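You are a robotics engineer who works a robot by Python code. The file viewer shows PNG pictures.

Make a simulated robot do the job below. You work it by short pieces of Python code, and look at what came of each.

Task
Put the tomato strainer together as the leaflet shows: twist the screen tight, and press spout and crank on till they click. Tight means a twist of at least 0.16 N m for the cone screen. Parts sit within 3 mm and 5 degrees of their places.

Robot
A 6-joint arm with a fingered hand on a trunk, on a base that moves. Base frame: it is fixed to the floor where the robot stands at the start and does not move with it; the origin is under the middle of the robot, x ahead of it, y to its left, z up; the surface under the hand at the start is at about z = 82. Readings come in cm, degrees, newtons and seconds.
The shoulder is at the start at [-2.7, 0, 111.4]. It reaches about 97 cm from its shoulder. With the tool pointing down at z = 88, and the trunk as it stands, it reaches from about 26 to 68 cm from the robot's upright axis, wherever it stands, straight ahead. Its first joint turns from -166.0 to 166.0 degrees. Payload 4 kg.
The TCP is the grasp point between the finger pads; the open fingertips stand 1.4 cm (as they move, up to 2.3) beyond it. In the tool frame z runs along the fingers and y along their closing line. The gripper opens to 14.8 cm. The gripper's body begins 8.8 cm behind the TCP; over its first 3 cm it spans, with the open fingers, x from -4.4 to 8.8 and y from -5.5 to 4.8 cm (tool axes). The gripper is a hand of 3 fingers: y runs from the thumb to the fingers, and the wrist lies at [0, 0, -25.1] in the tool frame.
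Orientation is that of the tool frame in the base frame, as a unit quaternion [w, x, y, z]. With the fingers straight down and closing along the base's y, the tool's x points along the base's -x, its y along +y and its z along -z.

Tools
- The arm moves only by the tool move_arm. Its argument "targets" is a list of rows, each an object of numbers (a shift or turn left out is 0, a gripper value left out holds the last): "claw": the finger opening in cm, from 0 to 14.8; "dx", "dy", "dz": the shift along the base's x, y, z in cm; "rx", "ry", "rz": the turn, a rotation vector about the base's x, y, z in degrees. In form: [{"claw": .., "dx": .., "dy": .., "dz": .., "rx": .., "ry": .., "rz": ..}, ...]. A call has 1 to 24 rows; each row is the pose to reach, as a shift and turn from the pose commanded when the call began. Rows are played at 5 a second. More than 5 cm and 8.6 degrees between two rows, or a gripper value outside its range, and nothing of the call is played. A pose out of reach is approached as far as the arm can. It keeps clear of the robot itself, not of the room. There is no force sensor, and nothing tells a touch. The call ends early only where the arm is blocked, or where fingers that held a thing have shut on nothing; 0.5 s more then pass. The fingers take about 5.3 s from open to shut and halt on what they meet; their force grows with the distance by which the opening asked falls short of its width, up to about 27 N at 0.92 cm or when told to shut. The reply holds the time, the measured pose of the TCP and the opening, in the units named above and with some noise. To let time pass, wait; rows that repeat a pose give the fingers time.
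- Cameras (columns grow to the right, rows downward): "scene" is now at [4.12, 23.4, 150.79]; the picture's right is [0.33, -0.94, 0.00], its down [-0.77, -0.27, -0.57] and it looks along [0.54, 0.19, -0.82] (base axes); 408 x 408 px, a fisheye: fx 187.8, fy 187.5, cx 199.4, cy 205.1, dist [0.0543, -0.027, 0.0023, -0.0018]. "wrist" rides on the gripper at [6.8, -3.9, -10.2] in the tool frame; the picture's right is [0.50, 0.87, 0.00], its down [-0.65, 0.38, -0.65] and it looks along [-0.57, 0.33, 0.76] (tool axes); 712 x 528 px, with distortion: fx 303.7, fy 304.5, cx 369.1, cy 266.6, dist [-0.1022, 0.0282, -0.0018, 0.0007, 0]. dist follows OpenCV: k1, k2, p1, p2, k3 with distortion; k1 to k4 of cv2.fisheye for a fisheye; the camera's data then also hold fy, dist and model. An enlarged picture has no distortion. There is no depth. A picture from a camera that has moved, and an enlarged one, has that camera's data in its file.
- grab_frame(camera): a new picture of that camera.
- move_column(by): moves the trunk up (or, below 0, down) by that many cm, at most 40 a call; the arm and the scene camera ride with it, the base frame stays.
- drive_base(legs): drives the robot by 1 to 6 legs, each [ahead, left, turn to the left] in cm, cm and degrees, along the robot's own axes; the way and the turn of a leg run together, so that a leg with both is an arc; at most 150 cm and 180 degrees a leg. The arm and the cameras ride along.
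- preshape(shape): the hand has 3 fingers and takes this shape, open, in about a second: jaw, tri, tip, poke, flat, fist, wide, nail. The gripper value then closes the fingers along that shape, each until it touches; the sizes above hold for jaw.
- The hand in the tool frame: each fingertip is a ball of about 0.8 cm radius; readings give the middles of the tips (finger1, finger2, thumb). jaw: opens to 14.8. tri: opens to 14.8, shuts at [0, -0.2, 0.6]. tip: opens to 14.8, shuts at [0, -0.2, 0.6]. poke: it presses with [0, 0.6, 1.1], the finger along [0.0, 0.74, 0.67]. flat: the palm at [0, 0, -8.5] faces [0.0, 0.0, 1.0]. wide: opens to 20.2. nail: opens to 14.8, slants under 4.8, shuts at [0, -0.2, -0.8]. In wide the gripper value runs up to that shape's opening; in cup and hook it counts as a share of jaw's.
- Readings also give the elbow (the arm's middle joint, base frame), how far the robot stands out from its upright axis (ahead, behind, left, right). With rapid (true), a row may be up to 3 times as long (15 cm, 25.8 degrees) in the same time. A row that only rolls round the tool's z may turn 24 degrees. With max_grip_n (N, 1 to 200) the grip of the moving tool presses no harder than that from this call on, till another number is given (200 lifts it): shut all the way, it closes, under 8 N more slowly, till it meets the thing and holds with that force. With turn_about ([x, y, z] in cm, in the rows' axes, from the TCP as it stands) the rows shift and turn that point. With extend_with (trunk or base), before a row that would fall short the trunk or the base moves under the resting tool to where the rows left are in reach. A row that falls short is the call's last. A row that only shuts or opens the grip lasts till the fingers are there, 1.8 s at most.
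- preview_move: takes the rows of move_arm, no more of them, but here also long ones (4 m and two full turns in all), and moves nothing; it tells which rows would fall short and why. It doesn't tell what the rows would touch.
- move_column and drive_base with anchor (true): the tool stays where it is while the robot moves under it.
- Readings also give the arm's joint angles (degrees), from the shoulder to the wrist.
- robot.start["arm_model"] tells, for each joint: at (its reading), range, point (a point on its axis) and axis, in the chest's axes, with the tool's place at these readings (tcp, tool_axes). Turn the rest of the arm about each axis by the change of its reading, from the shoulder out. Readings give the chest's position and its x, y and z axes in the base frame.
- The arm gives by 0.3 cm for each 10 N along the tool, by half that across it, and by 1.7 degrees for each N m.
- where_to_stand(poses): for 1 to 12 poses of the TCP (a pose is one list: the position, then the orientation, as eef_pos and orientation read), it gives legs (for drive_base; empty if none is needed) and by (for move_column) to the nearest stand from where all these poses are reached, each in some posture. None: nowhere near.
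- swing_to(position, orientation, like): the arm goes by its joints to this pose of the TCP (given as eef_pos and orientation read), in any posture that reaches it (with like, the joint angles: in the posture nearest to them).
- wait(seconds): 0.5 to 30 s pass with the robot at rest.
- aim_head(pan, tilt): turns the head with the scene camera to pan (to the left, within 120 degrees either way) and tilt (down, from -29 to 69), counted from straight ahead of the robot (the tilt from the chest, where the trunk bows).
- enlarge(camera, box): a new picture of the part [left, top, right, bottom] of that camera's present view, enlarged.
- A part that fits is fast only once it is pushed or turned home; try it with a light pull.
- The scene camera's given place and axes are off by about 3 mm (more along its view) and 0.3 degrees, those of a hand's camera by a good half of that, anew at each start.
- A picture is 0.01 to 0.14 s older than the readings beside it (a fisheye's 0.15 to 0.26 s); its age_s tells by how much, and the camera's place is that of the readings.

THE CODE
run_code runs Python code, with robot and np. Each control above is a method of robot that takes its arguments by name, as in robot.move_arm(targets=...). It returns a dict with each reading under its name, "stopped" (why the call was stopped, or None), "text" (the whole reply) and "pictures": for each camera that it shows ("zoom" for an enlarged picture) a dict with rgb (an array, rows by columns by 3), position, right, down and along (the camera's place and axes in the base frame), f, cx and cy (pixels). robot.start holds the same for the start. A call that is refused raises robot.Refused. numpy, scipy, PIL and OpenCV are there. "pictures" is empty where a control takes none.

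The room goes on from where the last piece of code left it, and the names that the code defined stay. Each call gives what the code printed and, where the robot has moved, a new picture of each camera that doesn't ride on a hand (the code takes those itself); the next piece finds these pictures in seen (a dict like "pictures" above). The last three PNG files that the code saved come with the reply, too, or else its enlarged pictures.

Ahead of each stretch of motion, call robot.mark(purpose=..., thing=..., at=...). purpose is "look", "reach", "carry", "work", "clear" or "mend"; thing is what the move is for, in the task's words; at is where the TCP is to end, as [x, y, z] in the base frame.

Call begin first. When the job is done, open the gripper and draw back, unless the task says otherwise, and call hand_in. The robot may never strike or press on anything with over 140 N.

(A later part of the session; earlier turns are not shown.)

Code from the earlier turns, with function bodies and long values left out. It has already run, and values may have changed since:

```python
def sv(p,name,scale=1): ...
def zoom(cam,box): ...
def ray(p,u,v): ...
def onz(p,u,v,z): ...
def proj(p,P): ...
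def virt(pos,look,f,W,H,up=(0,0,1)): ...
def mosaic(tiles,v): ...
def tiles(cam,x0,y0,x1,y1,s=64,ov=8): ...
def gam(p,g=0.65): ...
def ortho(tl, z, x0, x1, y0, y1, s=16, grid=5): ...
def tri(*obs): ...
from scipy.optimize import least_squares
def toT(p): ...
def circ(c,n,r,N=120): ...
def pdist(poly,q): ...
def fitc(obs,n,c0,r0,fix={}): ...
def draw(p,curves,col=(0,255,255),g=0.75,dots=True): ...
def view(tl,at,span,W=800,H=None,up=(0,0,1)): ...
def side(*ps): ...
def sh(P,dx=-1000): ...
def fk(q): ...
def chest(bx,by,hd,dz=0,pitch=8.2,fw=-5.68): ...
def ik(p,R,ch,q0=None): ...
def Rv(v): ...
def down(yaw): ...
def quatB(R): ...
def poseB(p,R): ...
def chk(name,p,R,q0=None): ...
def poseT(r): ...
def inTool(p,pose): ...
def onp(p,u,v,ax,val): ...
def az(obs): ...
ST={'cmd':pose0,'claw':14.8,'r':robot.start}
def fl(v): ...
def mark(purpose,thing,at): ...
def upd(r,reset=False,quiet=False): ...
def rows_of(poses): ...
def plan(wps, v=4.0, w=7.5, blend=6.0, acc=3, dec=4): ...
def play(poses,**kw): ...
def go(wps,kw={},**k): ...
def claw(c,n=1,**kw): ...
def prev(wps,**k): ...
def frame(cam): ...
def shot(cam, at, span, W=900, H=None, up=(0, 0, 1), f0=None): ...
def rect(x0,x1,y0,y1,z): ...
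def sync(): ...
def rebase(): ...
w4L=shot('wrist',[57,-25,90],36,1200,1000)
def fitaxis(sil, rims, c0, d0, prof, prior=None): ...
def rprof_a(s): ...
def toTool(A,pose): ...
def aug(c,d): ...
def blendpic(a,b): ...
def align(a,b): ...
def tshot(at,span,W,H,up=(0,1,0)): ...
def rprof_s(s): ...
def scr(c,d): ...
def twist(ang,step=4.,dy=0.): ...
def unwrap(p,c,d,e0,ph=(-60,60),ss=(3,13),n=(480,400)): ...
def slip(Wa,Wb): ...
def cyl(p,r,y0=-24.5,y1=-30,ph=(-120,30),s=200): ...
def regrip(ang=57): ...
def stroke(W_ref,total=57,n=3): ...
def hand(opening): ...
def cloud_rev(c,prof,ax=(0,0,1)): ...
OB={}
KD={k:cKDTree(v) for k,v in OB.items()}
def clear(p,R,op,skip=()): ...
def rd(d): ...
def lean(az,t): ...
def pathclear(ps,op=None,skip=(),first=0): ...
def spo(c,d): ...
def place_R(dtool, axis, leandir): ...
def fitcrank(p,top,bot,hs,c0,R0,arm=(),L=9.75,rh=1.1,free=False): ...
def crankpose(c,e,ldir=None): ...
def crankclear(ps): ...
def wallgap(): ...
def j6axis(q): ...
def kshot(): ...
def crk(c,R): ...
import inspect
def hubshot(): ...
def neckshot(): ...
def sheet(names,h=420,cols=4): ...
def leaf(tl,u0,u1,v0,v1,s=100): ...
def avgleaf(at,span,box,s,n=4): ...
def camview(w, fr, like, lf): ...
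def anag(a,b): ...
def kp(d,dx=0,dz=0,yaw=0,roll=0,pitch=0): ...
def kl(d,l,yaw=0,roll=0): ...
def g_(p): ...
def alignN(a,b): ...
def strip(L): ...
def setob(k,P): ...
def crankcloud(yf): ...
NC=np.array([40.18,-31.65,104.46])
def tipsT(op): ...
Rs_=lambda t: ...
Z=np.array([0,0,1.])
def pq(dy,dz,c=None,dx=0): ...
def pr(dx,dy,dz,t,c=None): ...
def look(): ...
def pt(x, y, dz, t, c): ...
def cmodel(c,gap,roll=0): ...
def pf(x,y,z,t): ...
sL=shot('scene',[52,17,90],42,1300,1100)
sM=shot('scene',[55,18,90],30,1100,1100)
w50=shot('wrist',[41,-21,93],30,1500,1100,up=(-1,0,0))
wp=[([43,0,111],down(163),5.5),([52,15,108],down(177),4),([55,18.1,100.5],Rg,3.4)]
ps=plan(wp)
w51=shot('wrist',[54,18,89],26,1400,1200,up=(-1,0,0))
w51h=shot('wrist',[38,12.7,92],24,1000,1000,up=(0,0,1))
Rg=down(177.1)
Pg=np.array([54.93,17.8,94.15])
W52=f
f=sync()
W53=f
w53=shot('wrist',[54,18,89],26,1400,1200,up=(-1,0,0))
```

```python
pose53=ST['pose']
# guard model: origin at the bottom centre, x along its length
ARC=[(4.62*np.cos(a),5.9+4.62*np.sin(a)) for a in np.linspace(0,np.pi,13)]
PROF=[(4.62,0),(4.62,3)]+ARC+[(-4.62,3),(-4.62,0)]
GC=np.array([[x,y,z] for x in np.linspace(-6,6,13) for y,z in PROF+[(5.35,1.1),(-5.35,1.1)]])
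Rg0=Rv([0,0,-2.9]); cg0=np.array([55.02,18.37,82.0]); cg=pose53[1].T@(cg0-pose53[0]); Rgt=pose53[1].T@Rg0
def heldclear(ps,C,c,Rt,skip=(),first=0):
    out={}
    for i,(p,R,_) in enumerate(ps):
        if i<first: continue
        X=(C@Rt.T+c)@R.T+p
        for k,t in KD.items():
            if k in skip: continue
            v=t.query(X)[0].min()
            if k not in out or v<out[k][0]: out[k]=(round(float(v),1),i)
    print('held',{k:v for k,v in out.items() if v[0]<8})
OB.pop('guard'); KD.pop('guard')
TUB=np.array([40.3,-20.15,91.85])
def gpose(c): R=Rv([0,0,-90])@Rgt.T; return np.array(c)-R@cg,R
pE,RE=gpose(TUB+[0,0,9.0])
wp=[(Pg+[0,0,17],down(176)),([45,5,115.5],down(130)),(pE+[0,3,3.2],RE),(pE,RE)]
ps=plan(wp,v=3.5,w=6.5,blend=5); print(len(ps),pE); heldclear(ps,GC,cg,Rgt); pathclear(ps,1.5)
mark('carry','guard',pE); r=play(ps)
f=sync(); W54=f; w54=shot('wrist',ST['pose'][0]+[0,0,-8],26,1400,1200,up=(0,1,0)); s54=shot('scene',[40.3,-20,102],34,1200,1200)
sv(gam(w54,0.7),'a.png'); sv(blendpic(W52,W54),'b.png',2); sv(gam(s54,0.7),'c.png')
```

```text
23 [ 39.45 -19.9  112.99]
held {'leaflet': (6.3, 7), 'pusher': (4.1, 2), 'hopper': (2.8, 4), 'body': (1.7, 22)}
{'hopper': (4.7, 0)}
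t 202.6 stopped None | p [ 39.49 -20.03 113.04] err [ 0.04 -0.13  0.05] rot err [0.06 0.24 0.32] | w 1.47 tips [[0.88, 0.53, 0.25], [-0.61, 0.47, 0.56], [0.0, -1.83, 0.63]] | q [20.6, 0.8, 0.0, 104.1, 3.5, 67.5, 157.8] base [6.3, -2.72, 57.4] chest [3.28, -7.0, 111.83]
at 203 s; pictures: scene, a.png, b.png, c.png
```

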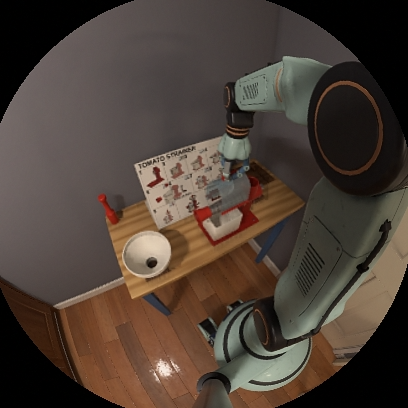

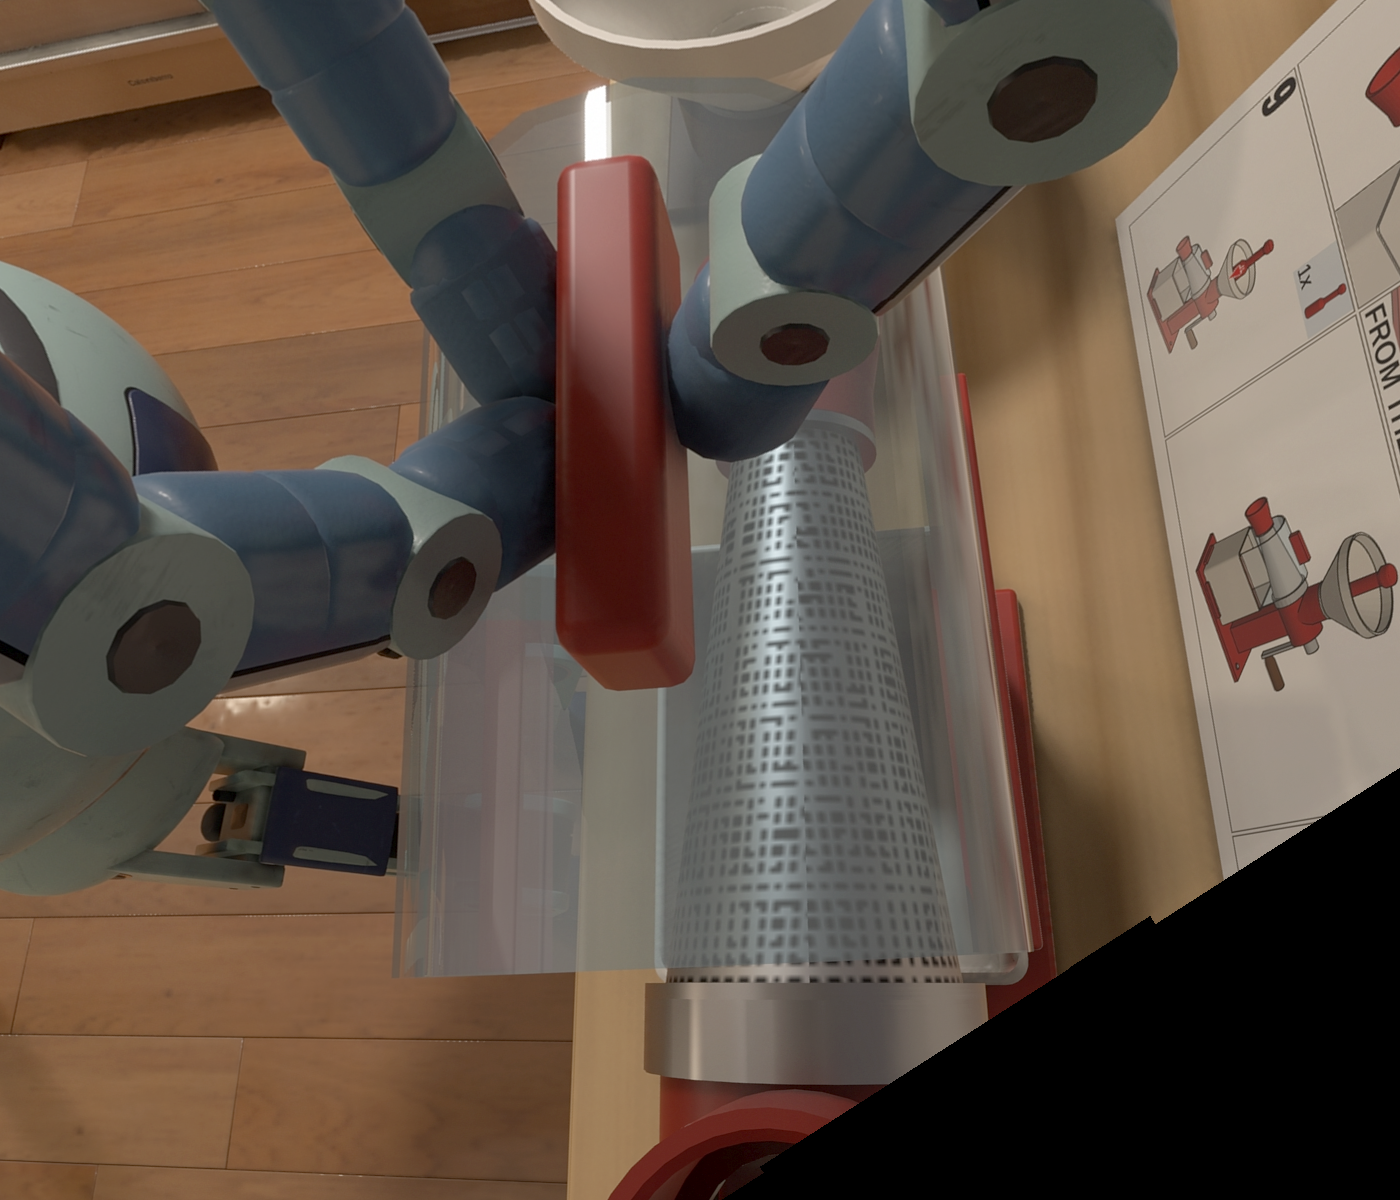

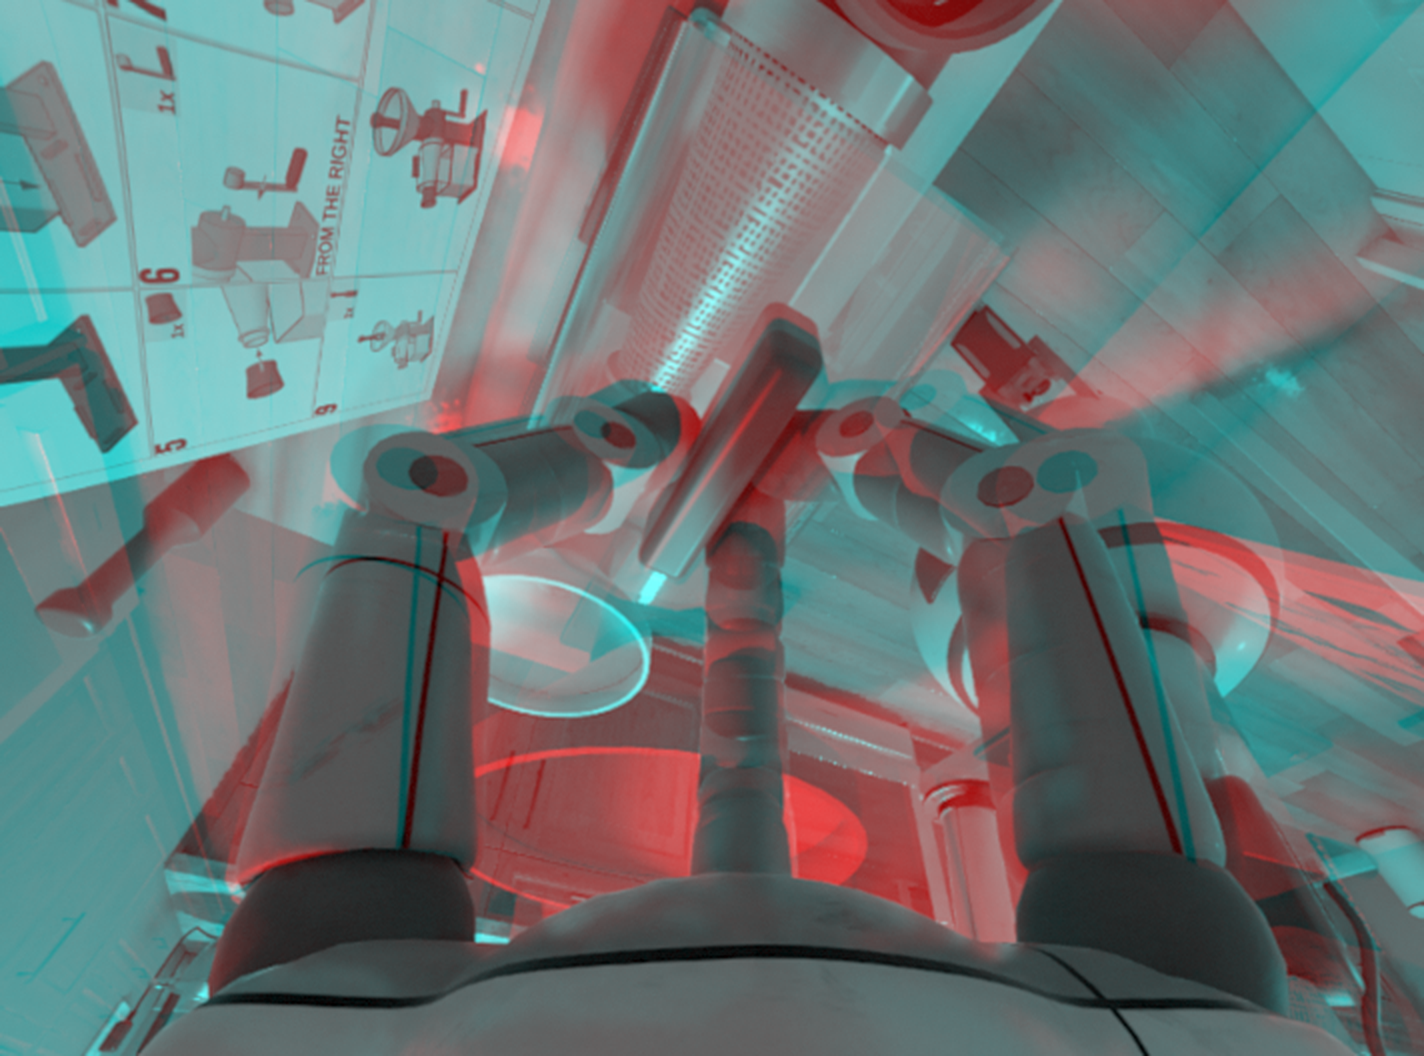

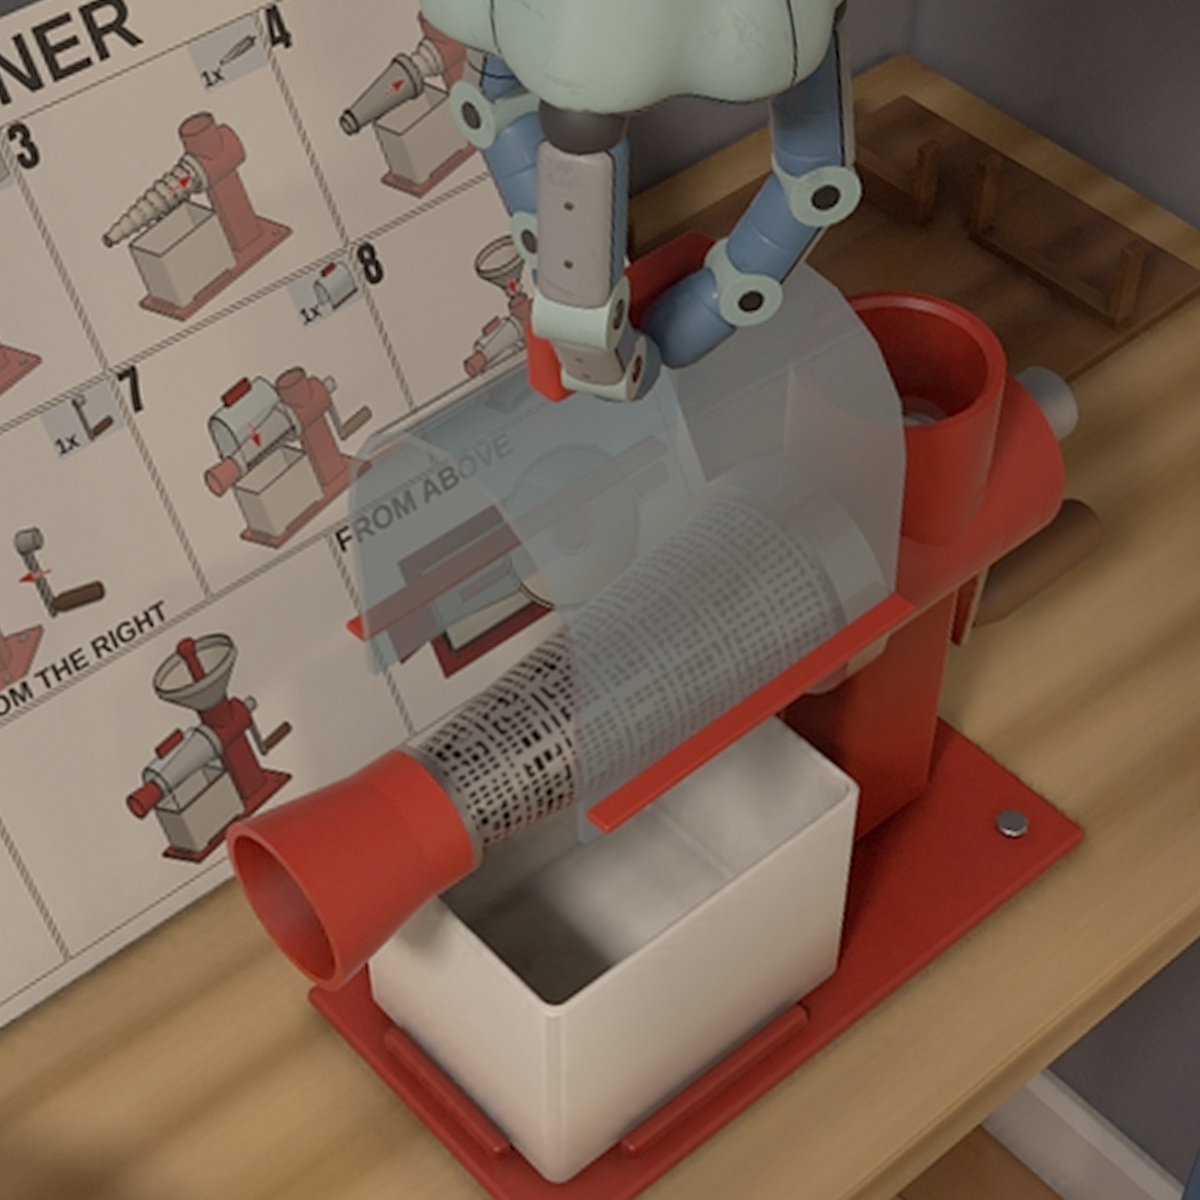

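```python
def shifted(p,o): q=dict(p); q['position']=np.array(p['position'])+o; return q
def fitpose(obs,c0,R0):
    def get(x): return np.array(c0)+x[:3],Rv(x[3:6]*5)@R0
    def f(x):
        c,R=get(x); out=[]
        for p,L in obs:
            for X,q in L:
                Pw=c+R@np.array(X,float); out+=list((proj(p,Pw[None])[0]-q)*np.linalg.norm(Pw-p['position'])/p['f'])
        return np.array(out)
    s_=least_squares(f,np.zeros(6)+1e-3); c,R=get(s_.x); print(c,s_.x[3:6]*5,np.round(s_.fun,2)); return c,R
def rrect(c,a,b,r_,n=8):
    P=[np.array(c)+[sx*(a-r_)+r_*np.cos(t),sy*(b-r_)+r_*np.sin(t),0] for (sx,sy),t0_ in zip([(1,1),(-1,1),(-1,-1),(1,-1)],np.arange(4)*np.pi/2) for t in t0_+np.linspace(0,np.pi/2,4)]
    P=np.array(P+P[:1]); return np.vstack([np.linspace(P[i],P[i+1],max(1,int(np.linalg.norm(P[i+1]-P[i])*3)),endpoint=False) for i in range(len(P)-1)])
def gcurves(c,R):
    L=[np.array([[x,y,z] for y,z in PROF]) for x in (-6,6)]; L=[np.vstack([np.linspace(l[i],l[i+1],4) for i in range(len(l)-1)]) for l in L]
    L+=[np.linspace([-6,y,z],[6,y,z],40) for y,z in [(5.35,1.2),(-5.35,1.2),(4.62,0),(-4.62,0)]]
    return [l@R.T+c for l in L]
tubc=lambda c:[rrect(c,5,6.5,.6),rrect(c,4.77,6.27,.37)]
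print([onz(s54,*q,92.8) for q in [(500,967),(700,908),(820,823),(820,750)]],[onz(w54,*q,92.8) for q in [(1027,960),(990,985),(656,900),(658,720),(705,545)]])
print(fitc([(s54,[(900,292),(960,310),(995,342),(1006,375),(990,410),(940,430),(860,296)])],Z,NC,3.19,fix={2:104.46,3:3.19}))
SO=np.array([0.3,-0.25,0])
R90=Rv([0,0,-90])
c54,R54=fitpose([(shifted(s54,SO),[((-6,-5.35,1.2),(607,826)),((6,-5.35,1.2),(914,606)),((-6,5.35,1.2),(346,624)),((6,5.35,1.2),(655,436))]),(w54,[((-6,5.35,1.2),(965,374)),((6,5.35,1.2),(1044,950)),((-3,0,12.5),(606,158)),((3,0,12.5),(612,650))])],TUB+[0,0,9],R90)
TW=np.array([40.35,-20.15,92.8])
sv(draw(gam(w54,0.7),gcurves(c54,R54)+tubc(TW)),'a.png'); sv(draw(gam(shifted(s54,SO),0.7),gcurves(c54,R54)+tubc(TW)),'b.png')
```

```text
[array([ 37.59, -13.73,  92.8 ]), array([ 35.26, -19.58,  92.8 ]), array([ 35.16, -24.56,  92.8 ]), array([ 37.23, -26.62,  92.8 ])] [array([ 45.4 , -26.18,  92.8 ]), array([ 44.41, -26.79,  92.8 ]), array([ 35.42, -24.51,  92.8 ]), array([ 35.41, -19.29,  92.8 ]), array([ 36.86, -13.72,  92.8 ])]
(array([ 39.97, -31.5 , 104.46,   3.19]), 1.5073754527312988)
[ 39.39 -20.34 101.06] [1.6  3.77 1.82] [-0.08  0.06  0.06 -0.07 -0.09 -0.03 -0.13 -0.11 -0.07  0.05 -0.15  0.    0.02  0.08  0.01  0.03]
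at 203 s; pictures: a.png, b.png
```

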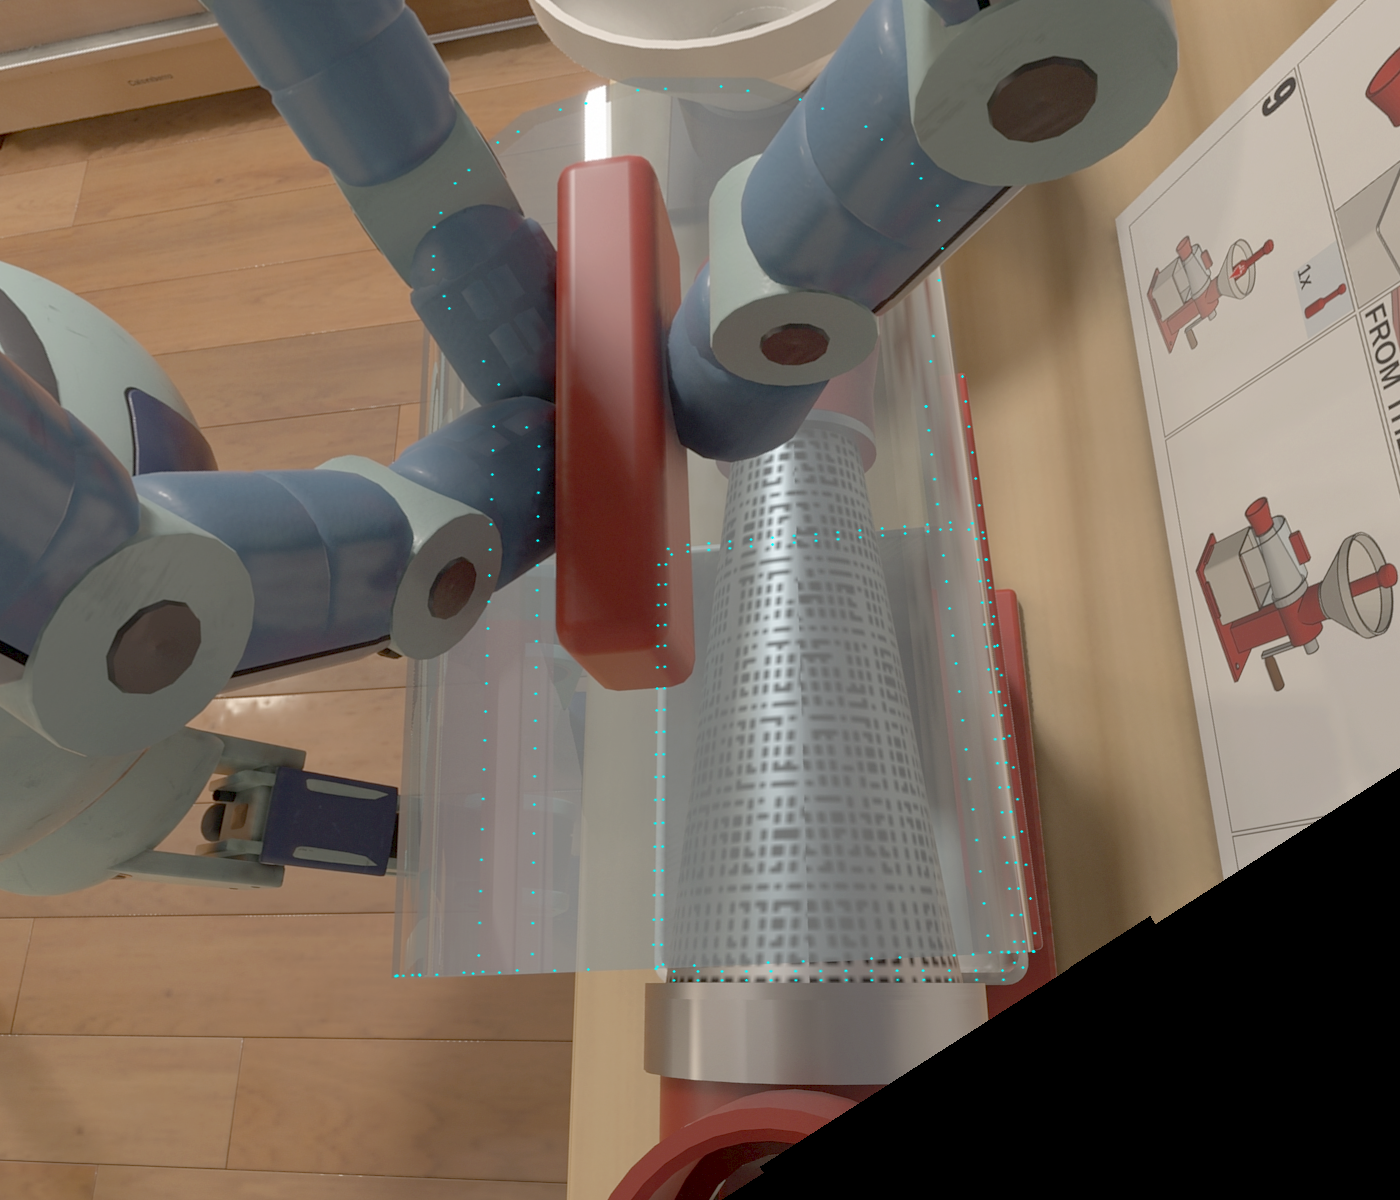

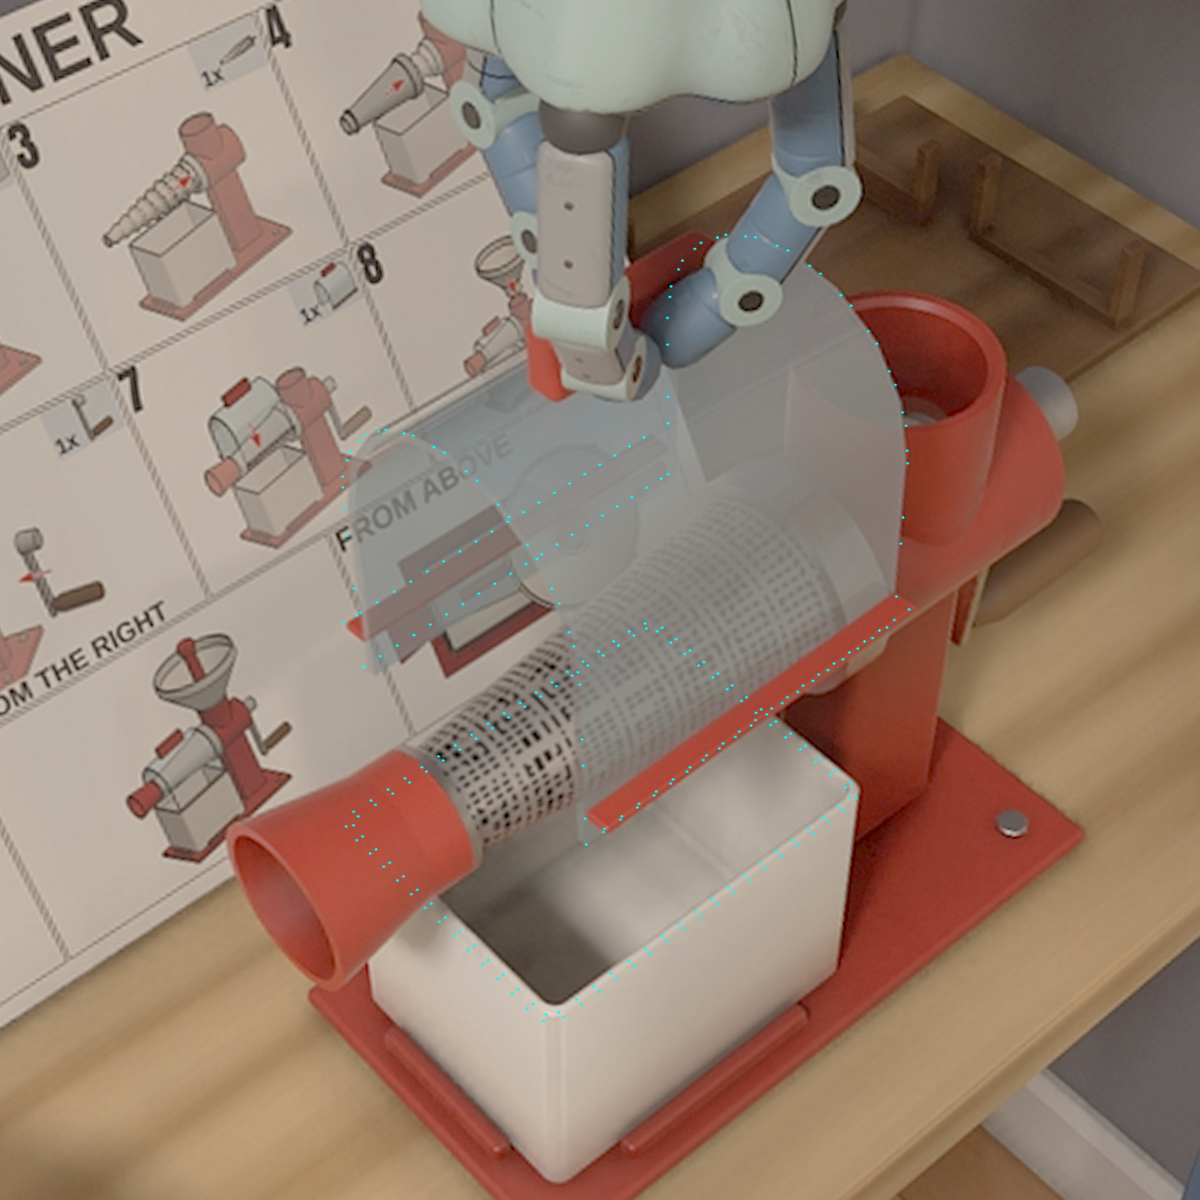

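```python
SO=np.array([0.22,-0.1,0])
c54,R54=fitpose([(shifted(s54,SO),[((-6,-5.35,1.2),(607,826)),((6,-5.35,1.2),(914,606)),((-6,5.35,1.2),(346,624)),((6,5.35,1.2),(655,436))]),(w54,[((-6,5.35,1.2),(965,374)),((6,5.35,1.2),(1044,950)),((-3,0,12.5),(606,158)),((3,0,12.5),(612,650))])],TUB+[0,0,9],R90)
def retarget(c,R,cN,RN):
    Q=RN@R.T; P,Rr=ST['pose']; return ST['cmd'][0]+(np.array(cN)+Q@(P-c)-P),Q@ST['cmd'][1]
TW=np.array([40.41,-20.25,92.8])
pF,RF=retarget(c54,R54,TW+[0,0,1.0],R90); print(pF)
mark('carry','guard',pF); go([(pF+[0,0,4.5],RF),(pF,RF)],v=1.6,w=2.5,blend=2)
f=sync(); W55=f; w55=shot('wrist',ST['pose'][0]+[0,0,-8],26,1400,1200,up=(0,1,0)); s55=shot('scene',[39.5,-20,96],24,1200,1200)
c55=TW+[0,0,1.0]
sv(draw(gam(w55,0.7),gcurves(c55,R90)+tubc(TW)),'a.png'); sv(draw(gam(shifted(s55,SO),0.7),gcurves(c55,R90)+tubc(TW)),'b.png')
k55=shot('wrist',[44.5,-25.5,93.5],7,900,900,up=(0,1,0)); sv(gam(k55,0.7),'c.png'); print(f['position'])
```

```text
[ 39.4  -20.29 100.94] [1.55 3.58 1.78] [-0.07  0.05  0.05 -0.07 -0.06 -0.06 -0.11 -0.12 -0.06  0.06 -0.16 -0.06  0.03  0.12  0.01 -0.  ]
[ 39.72 -19.52 105.81]
8 rows
t 204.4 stopped None | p [ 39.61 -19.72 105.74] err [-0.1  -0.2  -0.07] rot err [0.04 0.26 0.13] | w 1.47 tips [[0.83, 0.49, 0.41], [-0.61, 0.47, 0.56], [0.0, -1.83, 0.63]] | q [19.3, 2.7, 0.0, 114.6, 3.5, 51.1, 160.3] base [6.3, -2.72, 57.4] chest [3.29, -6.99, 111.83]
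[ 42.54 -26.4  116.41]
at 204 s; pictures: scene, a.png, b.png, c.png
```

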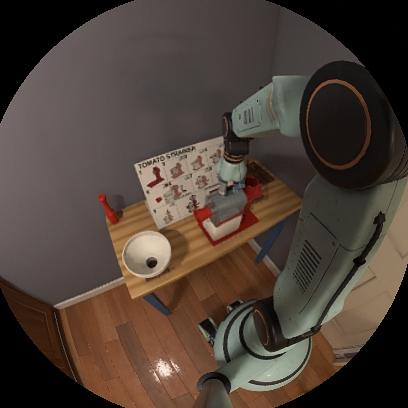

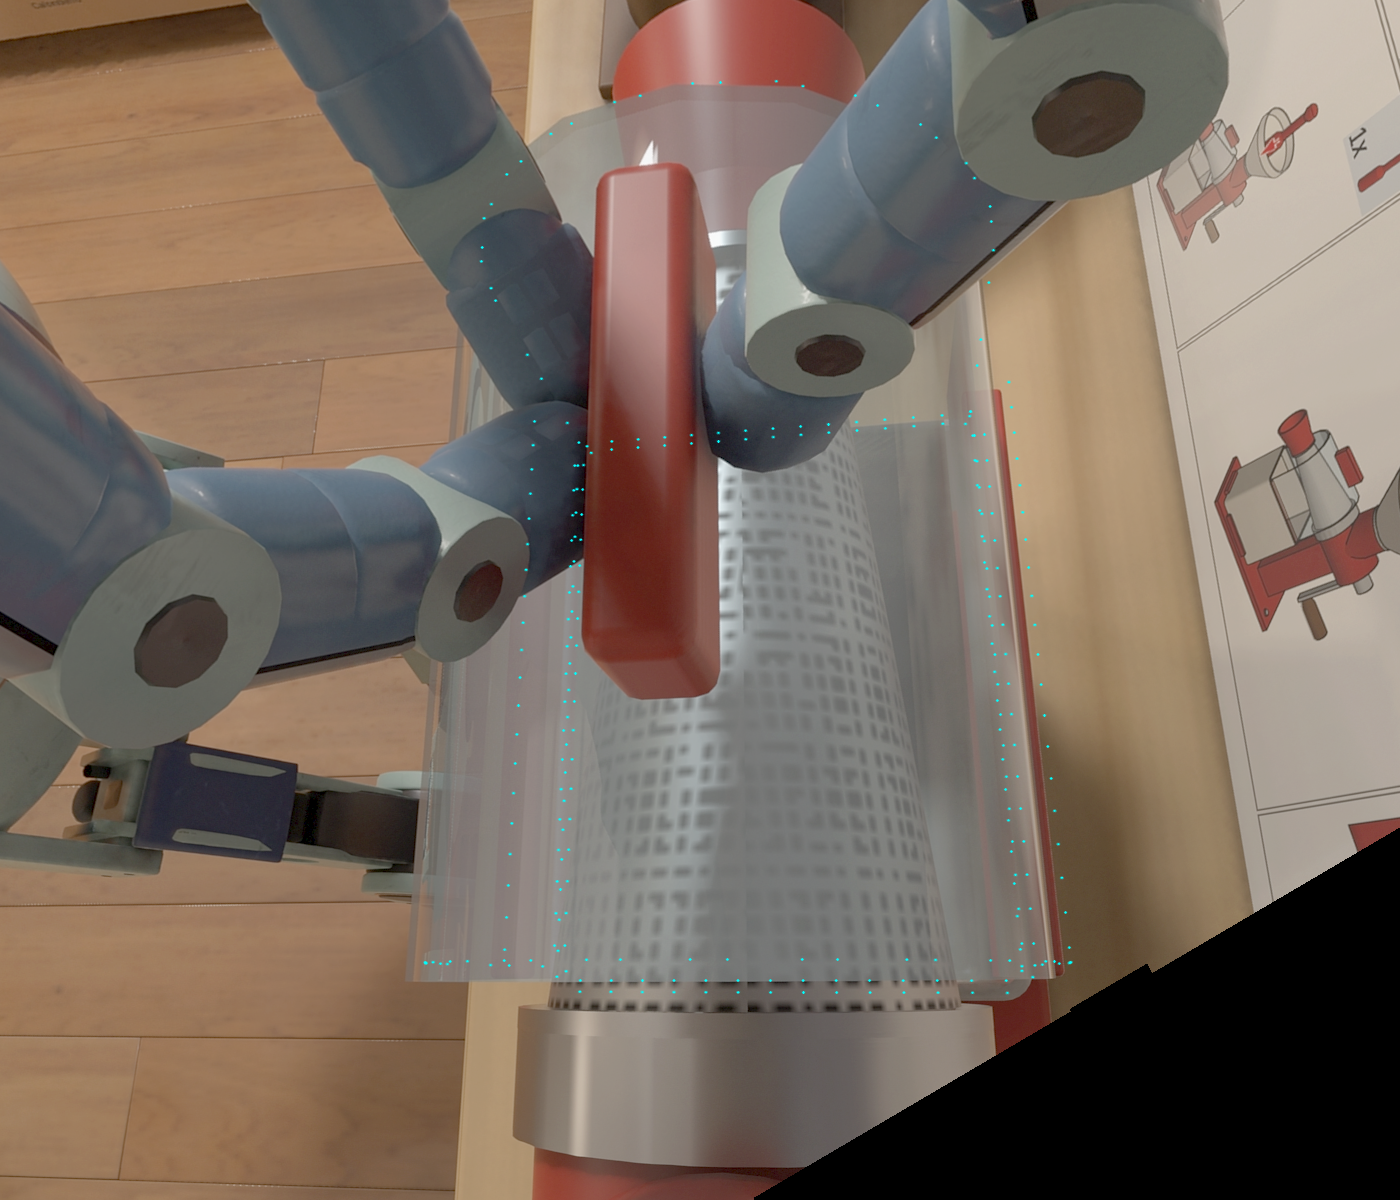

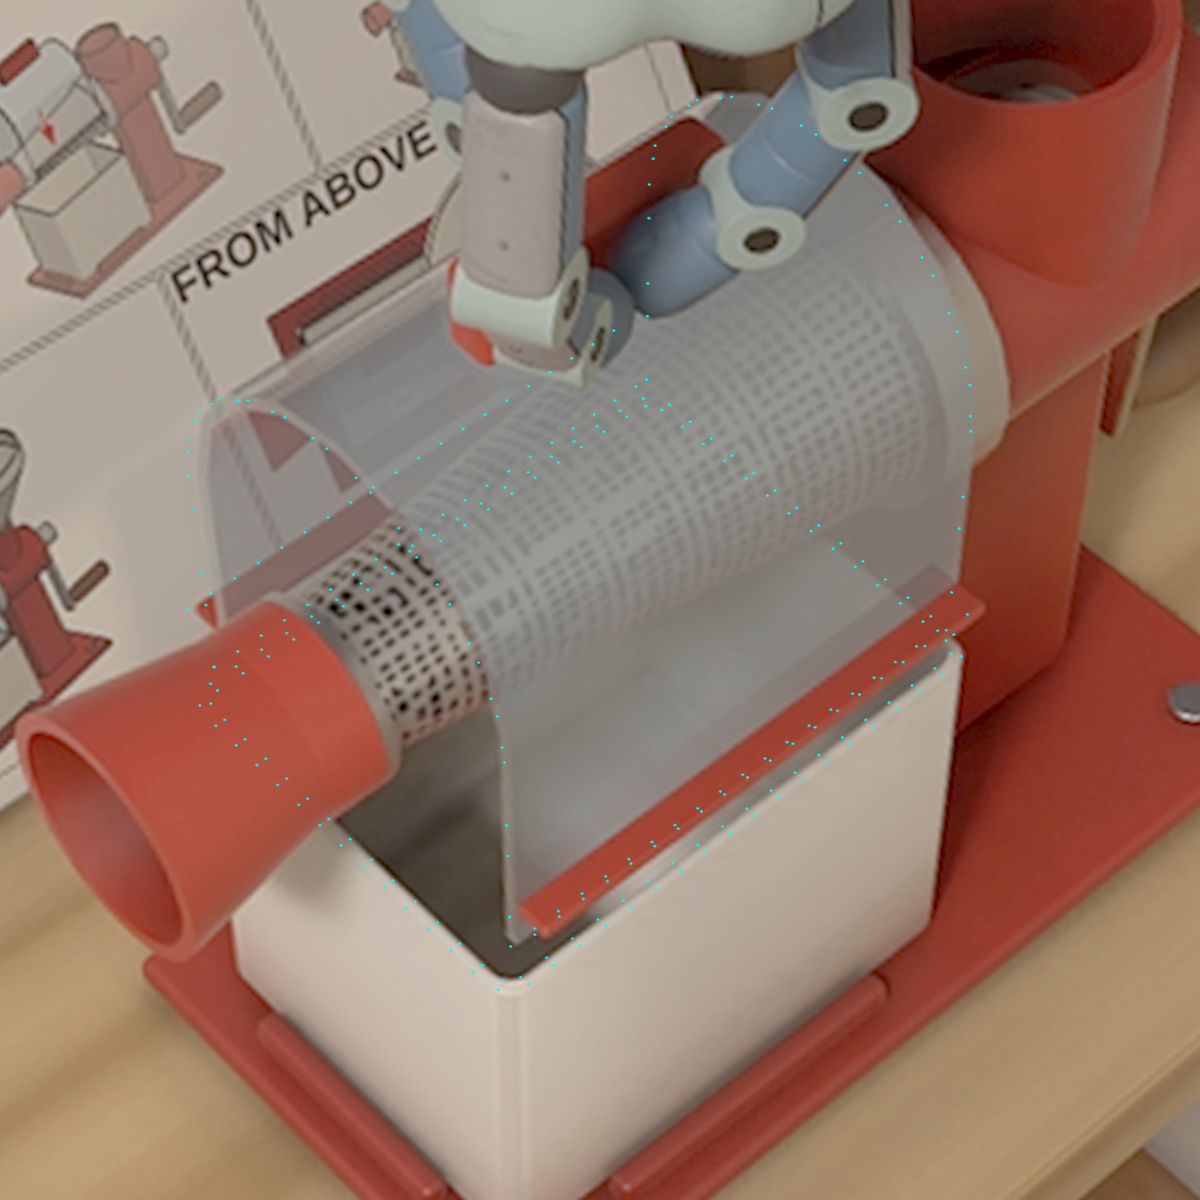

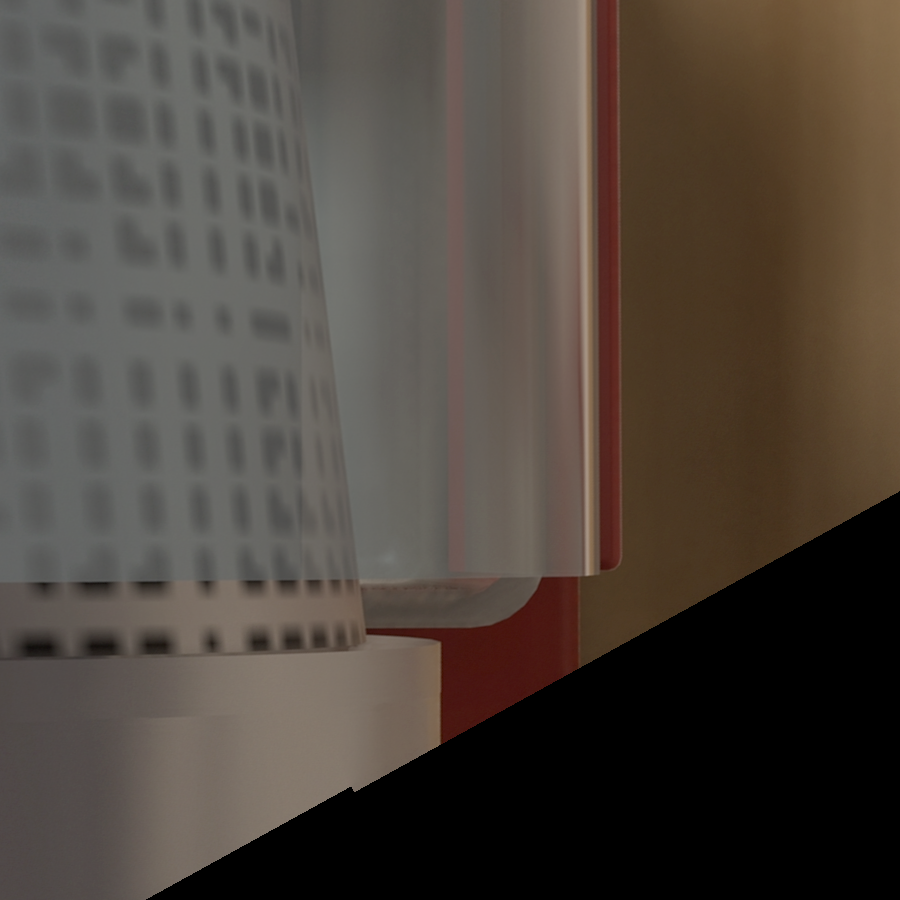

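```python
print([onz(k55,*q,92.8) for q in [(420,628),(420,593),(541,580),(528,606),(500,624)]], onz(k55,621,570,94.95))
print([onz(shifted(s55,SO),*q,92.8) for q in [(420,905),(470,955),(540,962),(590,924),(900,688)]])
c55,R55=fitpose([(shifted(s55,SO),[((-6,-5.35,1.2),(542,931)),((6,-5.35,1.2),(987,606)),((-6,5.35,1.2),(195,609))]),(w55,[((-6,5.35,1.2),(1000,391)),((6,5.35,1.2),(1065,974)),((-3,0,12.5),(645,165)),((3,0,12.5),(637,655))])],TW+[0,0,1],R90)
z1=shot('scene',[35.6,-14.2,93.5],6,700,700); z2=shot('scene',[35.6,-26.2,93.5],6,700,700)
TW2=np.array([40.44,-20.3,92.8])
sv(side(draw(gam(shifted(z1,SO),0.8),gcurves(c55,R55)+tubc(TW2)),draw(gam(shifted(z2,SO),0.8),gcurves(c55,R55)+tubc(TW2))),'a.png'); sv(draw(gam(k55,0.6),gcurves(c55,R55)+tubc(TW2)),'b.png')
```

```text
[array([ 44.32, -26.9 ,  92.8 ]), array([ 44.32, -26.62,  92.8 ]), array([ 45.3 , -26.52,  92.8 ]), array([ 45.19, -26.73,  92.8 ]), array([ 44.97, -26.87,  92.8 ])] [ 45.63 -26.43  94.95]
[array([ 38.24, -13.99,  92.8 ]), array([ 36.68, -13.95,  92.8 ]), array([ 35.64, -14.86,  92.8 ]), array([ 35.65, -16.19,  92.8 ]), array([ 35.74, -24.9 ,  92.8 ])]
[ 40.28 -20.41  93.81] [-0.08 -0.25 -0.01] [ 0.06  0.07  0.02  0.    0.03 -0.02  0.07 -0.07 -0.01  0.01  0.03  0.01  0.01 -0.01]
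at 204 s; pictures: a.png, b.png
```

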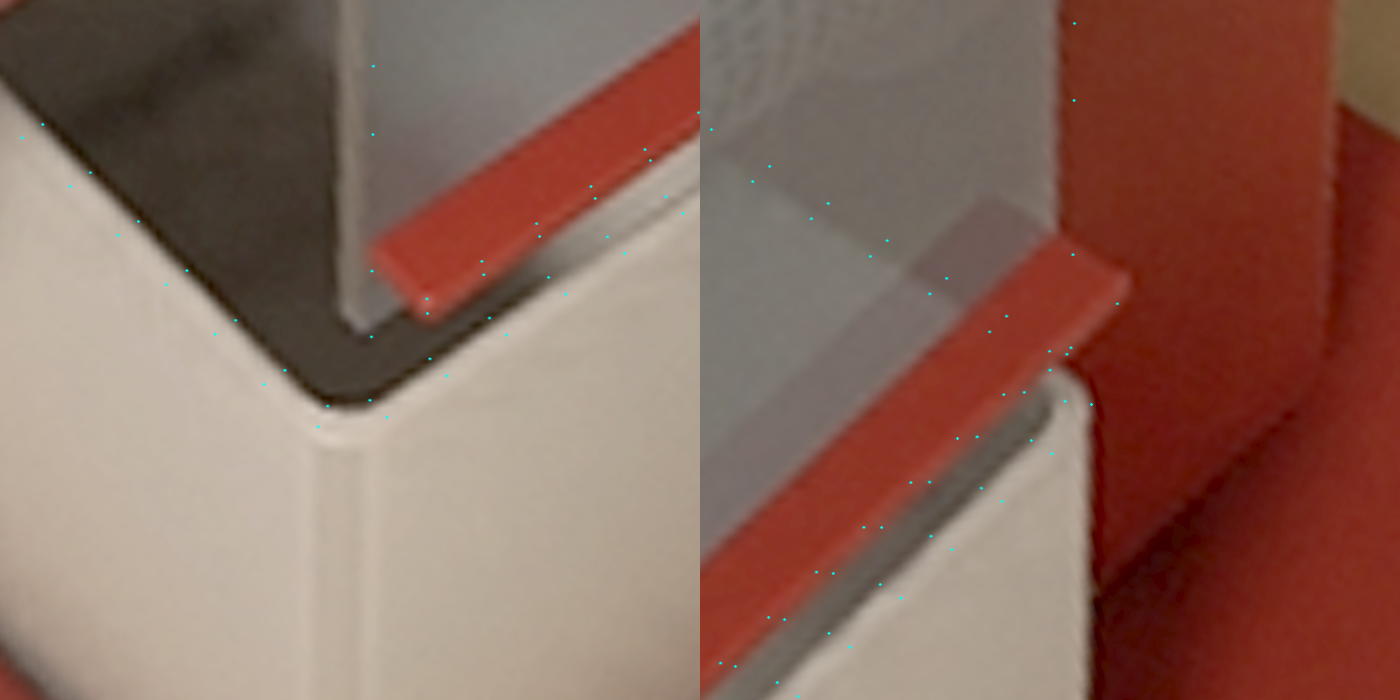

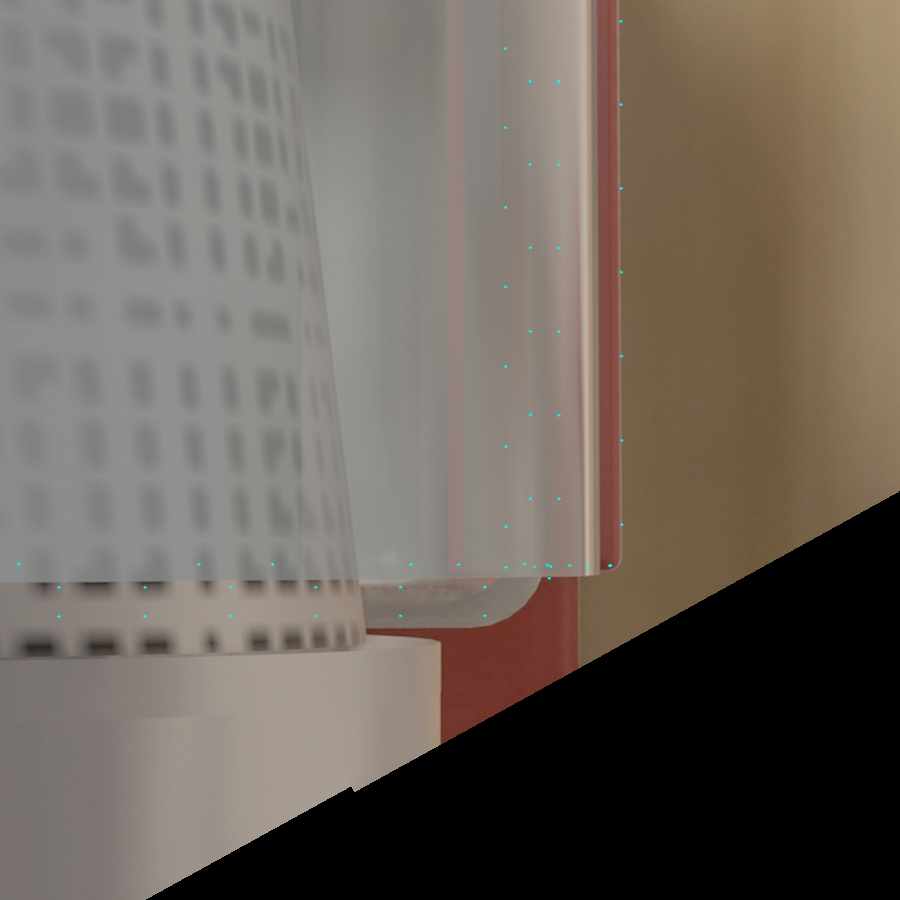

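```python
pG=ST['cmd'][0]+[0.07,0.04,-2.0]; mark('carry','guard',pG)
r=play([(pG+[0,0,z],RF,None) for z in (1.7,1.25,0.85,0.45,0.15,0)])
f=sync(); W56=f; print('cam err',ST['pose'][0]-ST['cmd'][0])
s56=shot('scene',[39.5,-20,96],24,1200,1200); c56=c55+[0.07,0.04,-2.0]
sv(draw(gam(shifted(s56,SO),0.7),gcurves(c56,R55)),'a.png'); sv(blendpic(W55,W56),'b.png',2)
```

```text
t 206.1 stopped None | p [ 39.79 -19.59 103.77] err [ 0.   -0.11 -0.04] rot err [0.08 0.15 0.13] | w 1.47 tips [[0.83, 0.49, 0.41], [-0.61, 0.47, 0.56], [0.0, -1.83, 0.63]] | q [19.0, 4.2, 0.0, 116.1, 3.5, 48.0, 160.5] base [6.3, -2.72, 57.4] chest [3.28, -7.0, 111.83]
cam err [-0.13 -0.19  0.08]
at 206 s; pictures: scene, a.png, b.png
```

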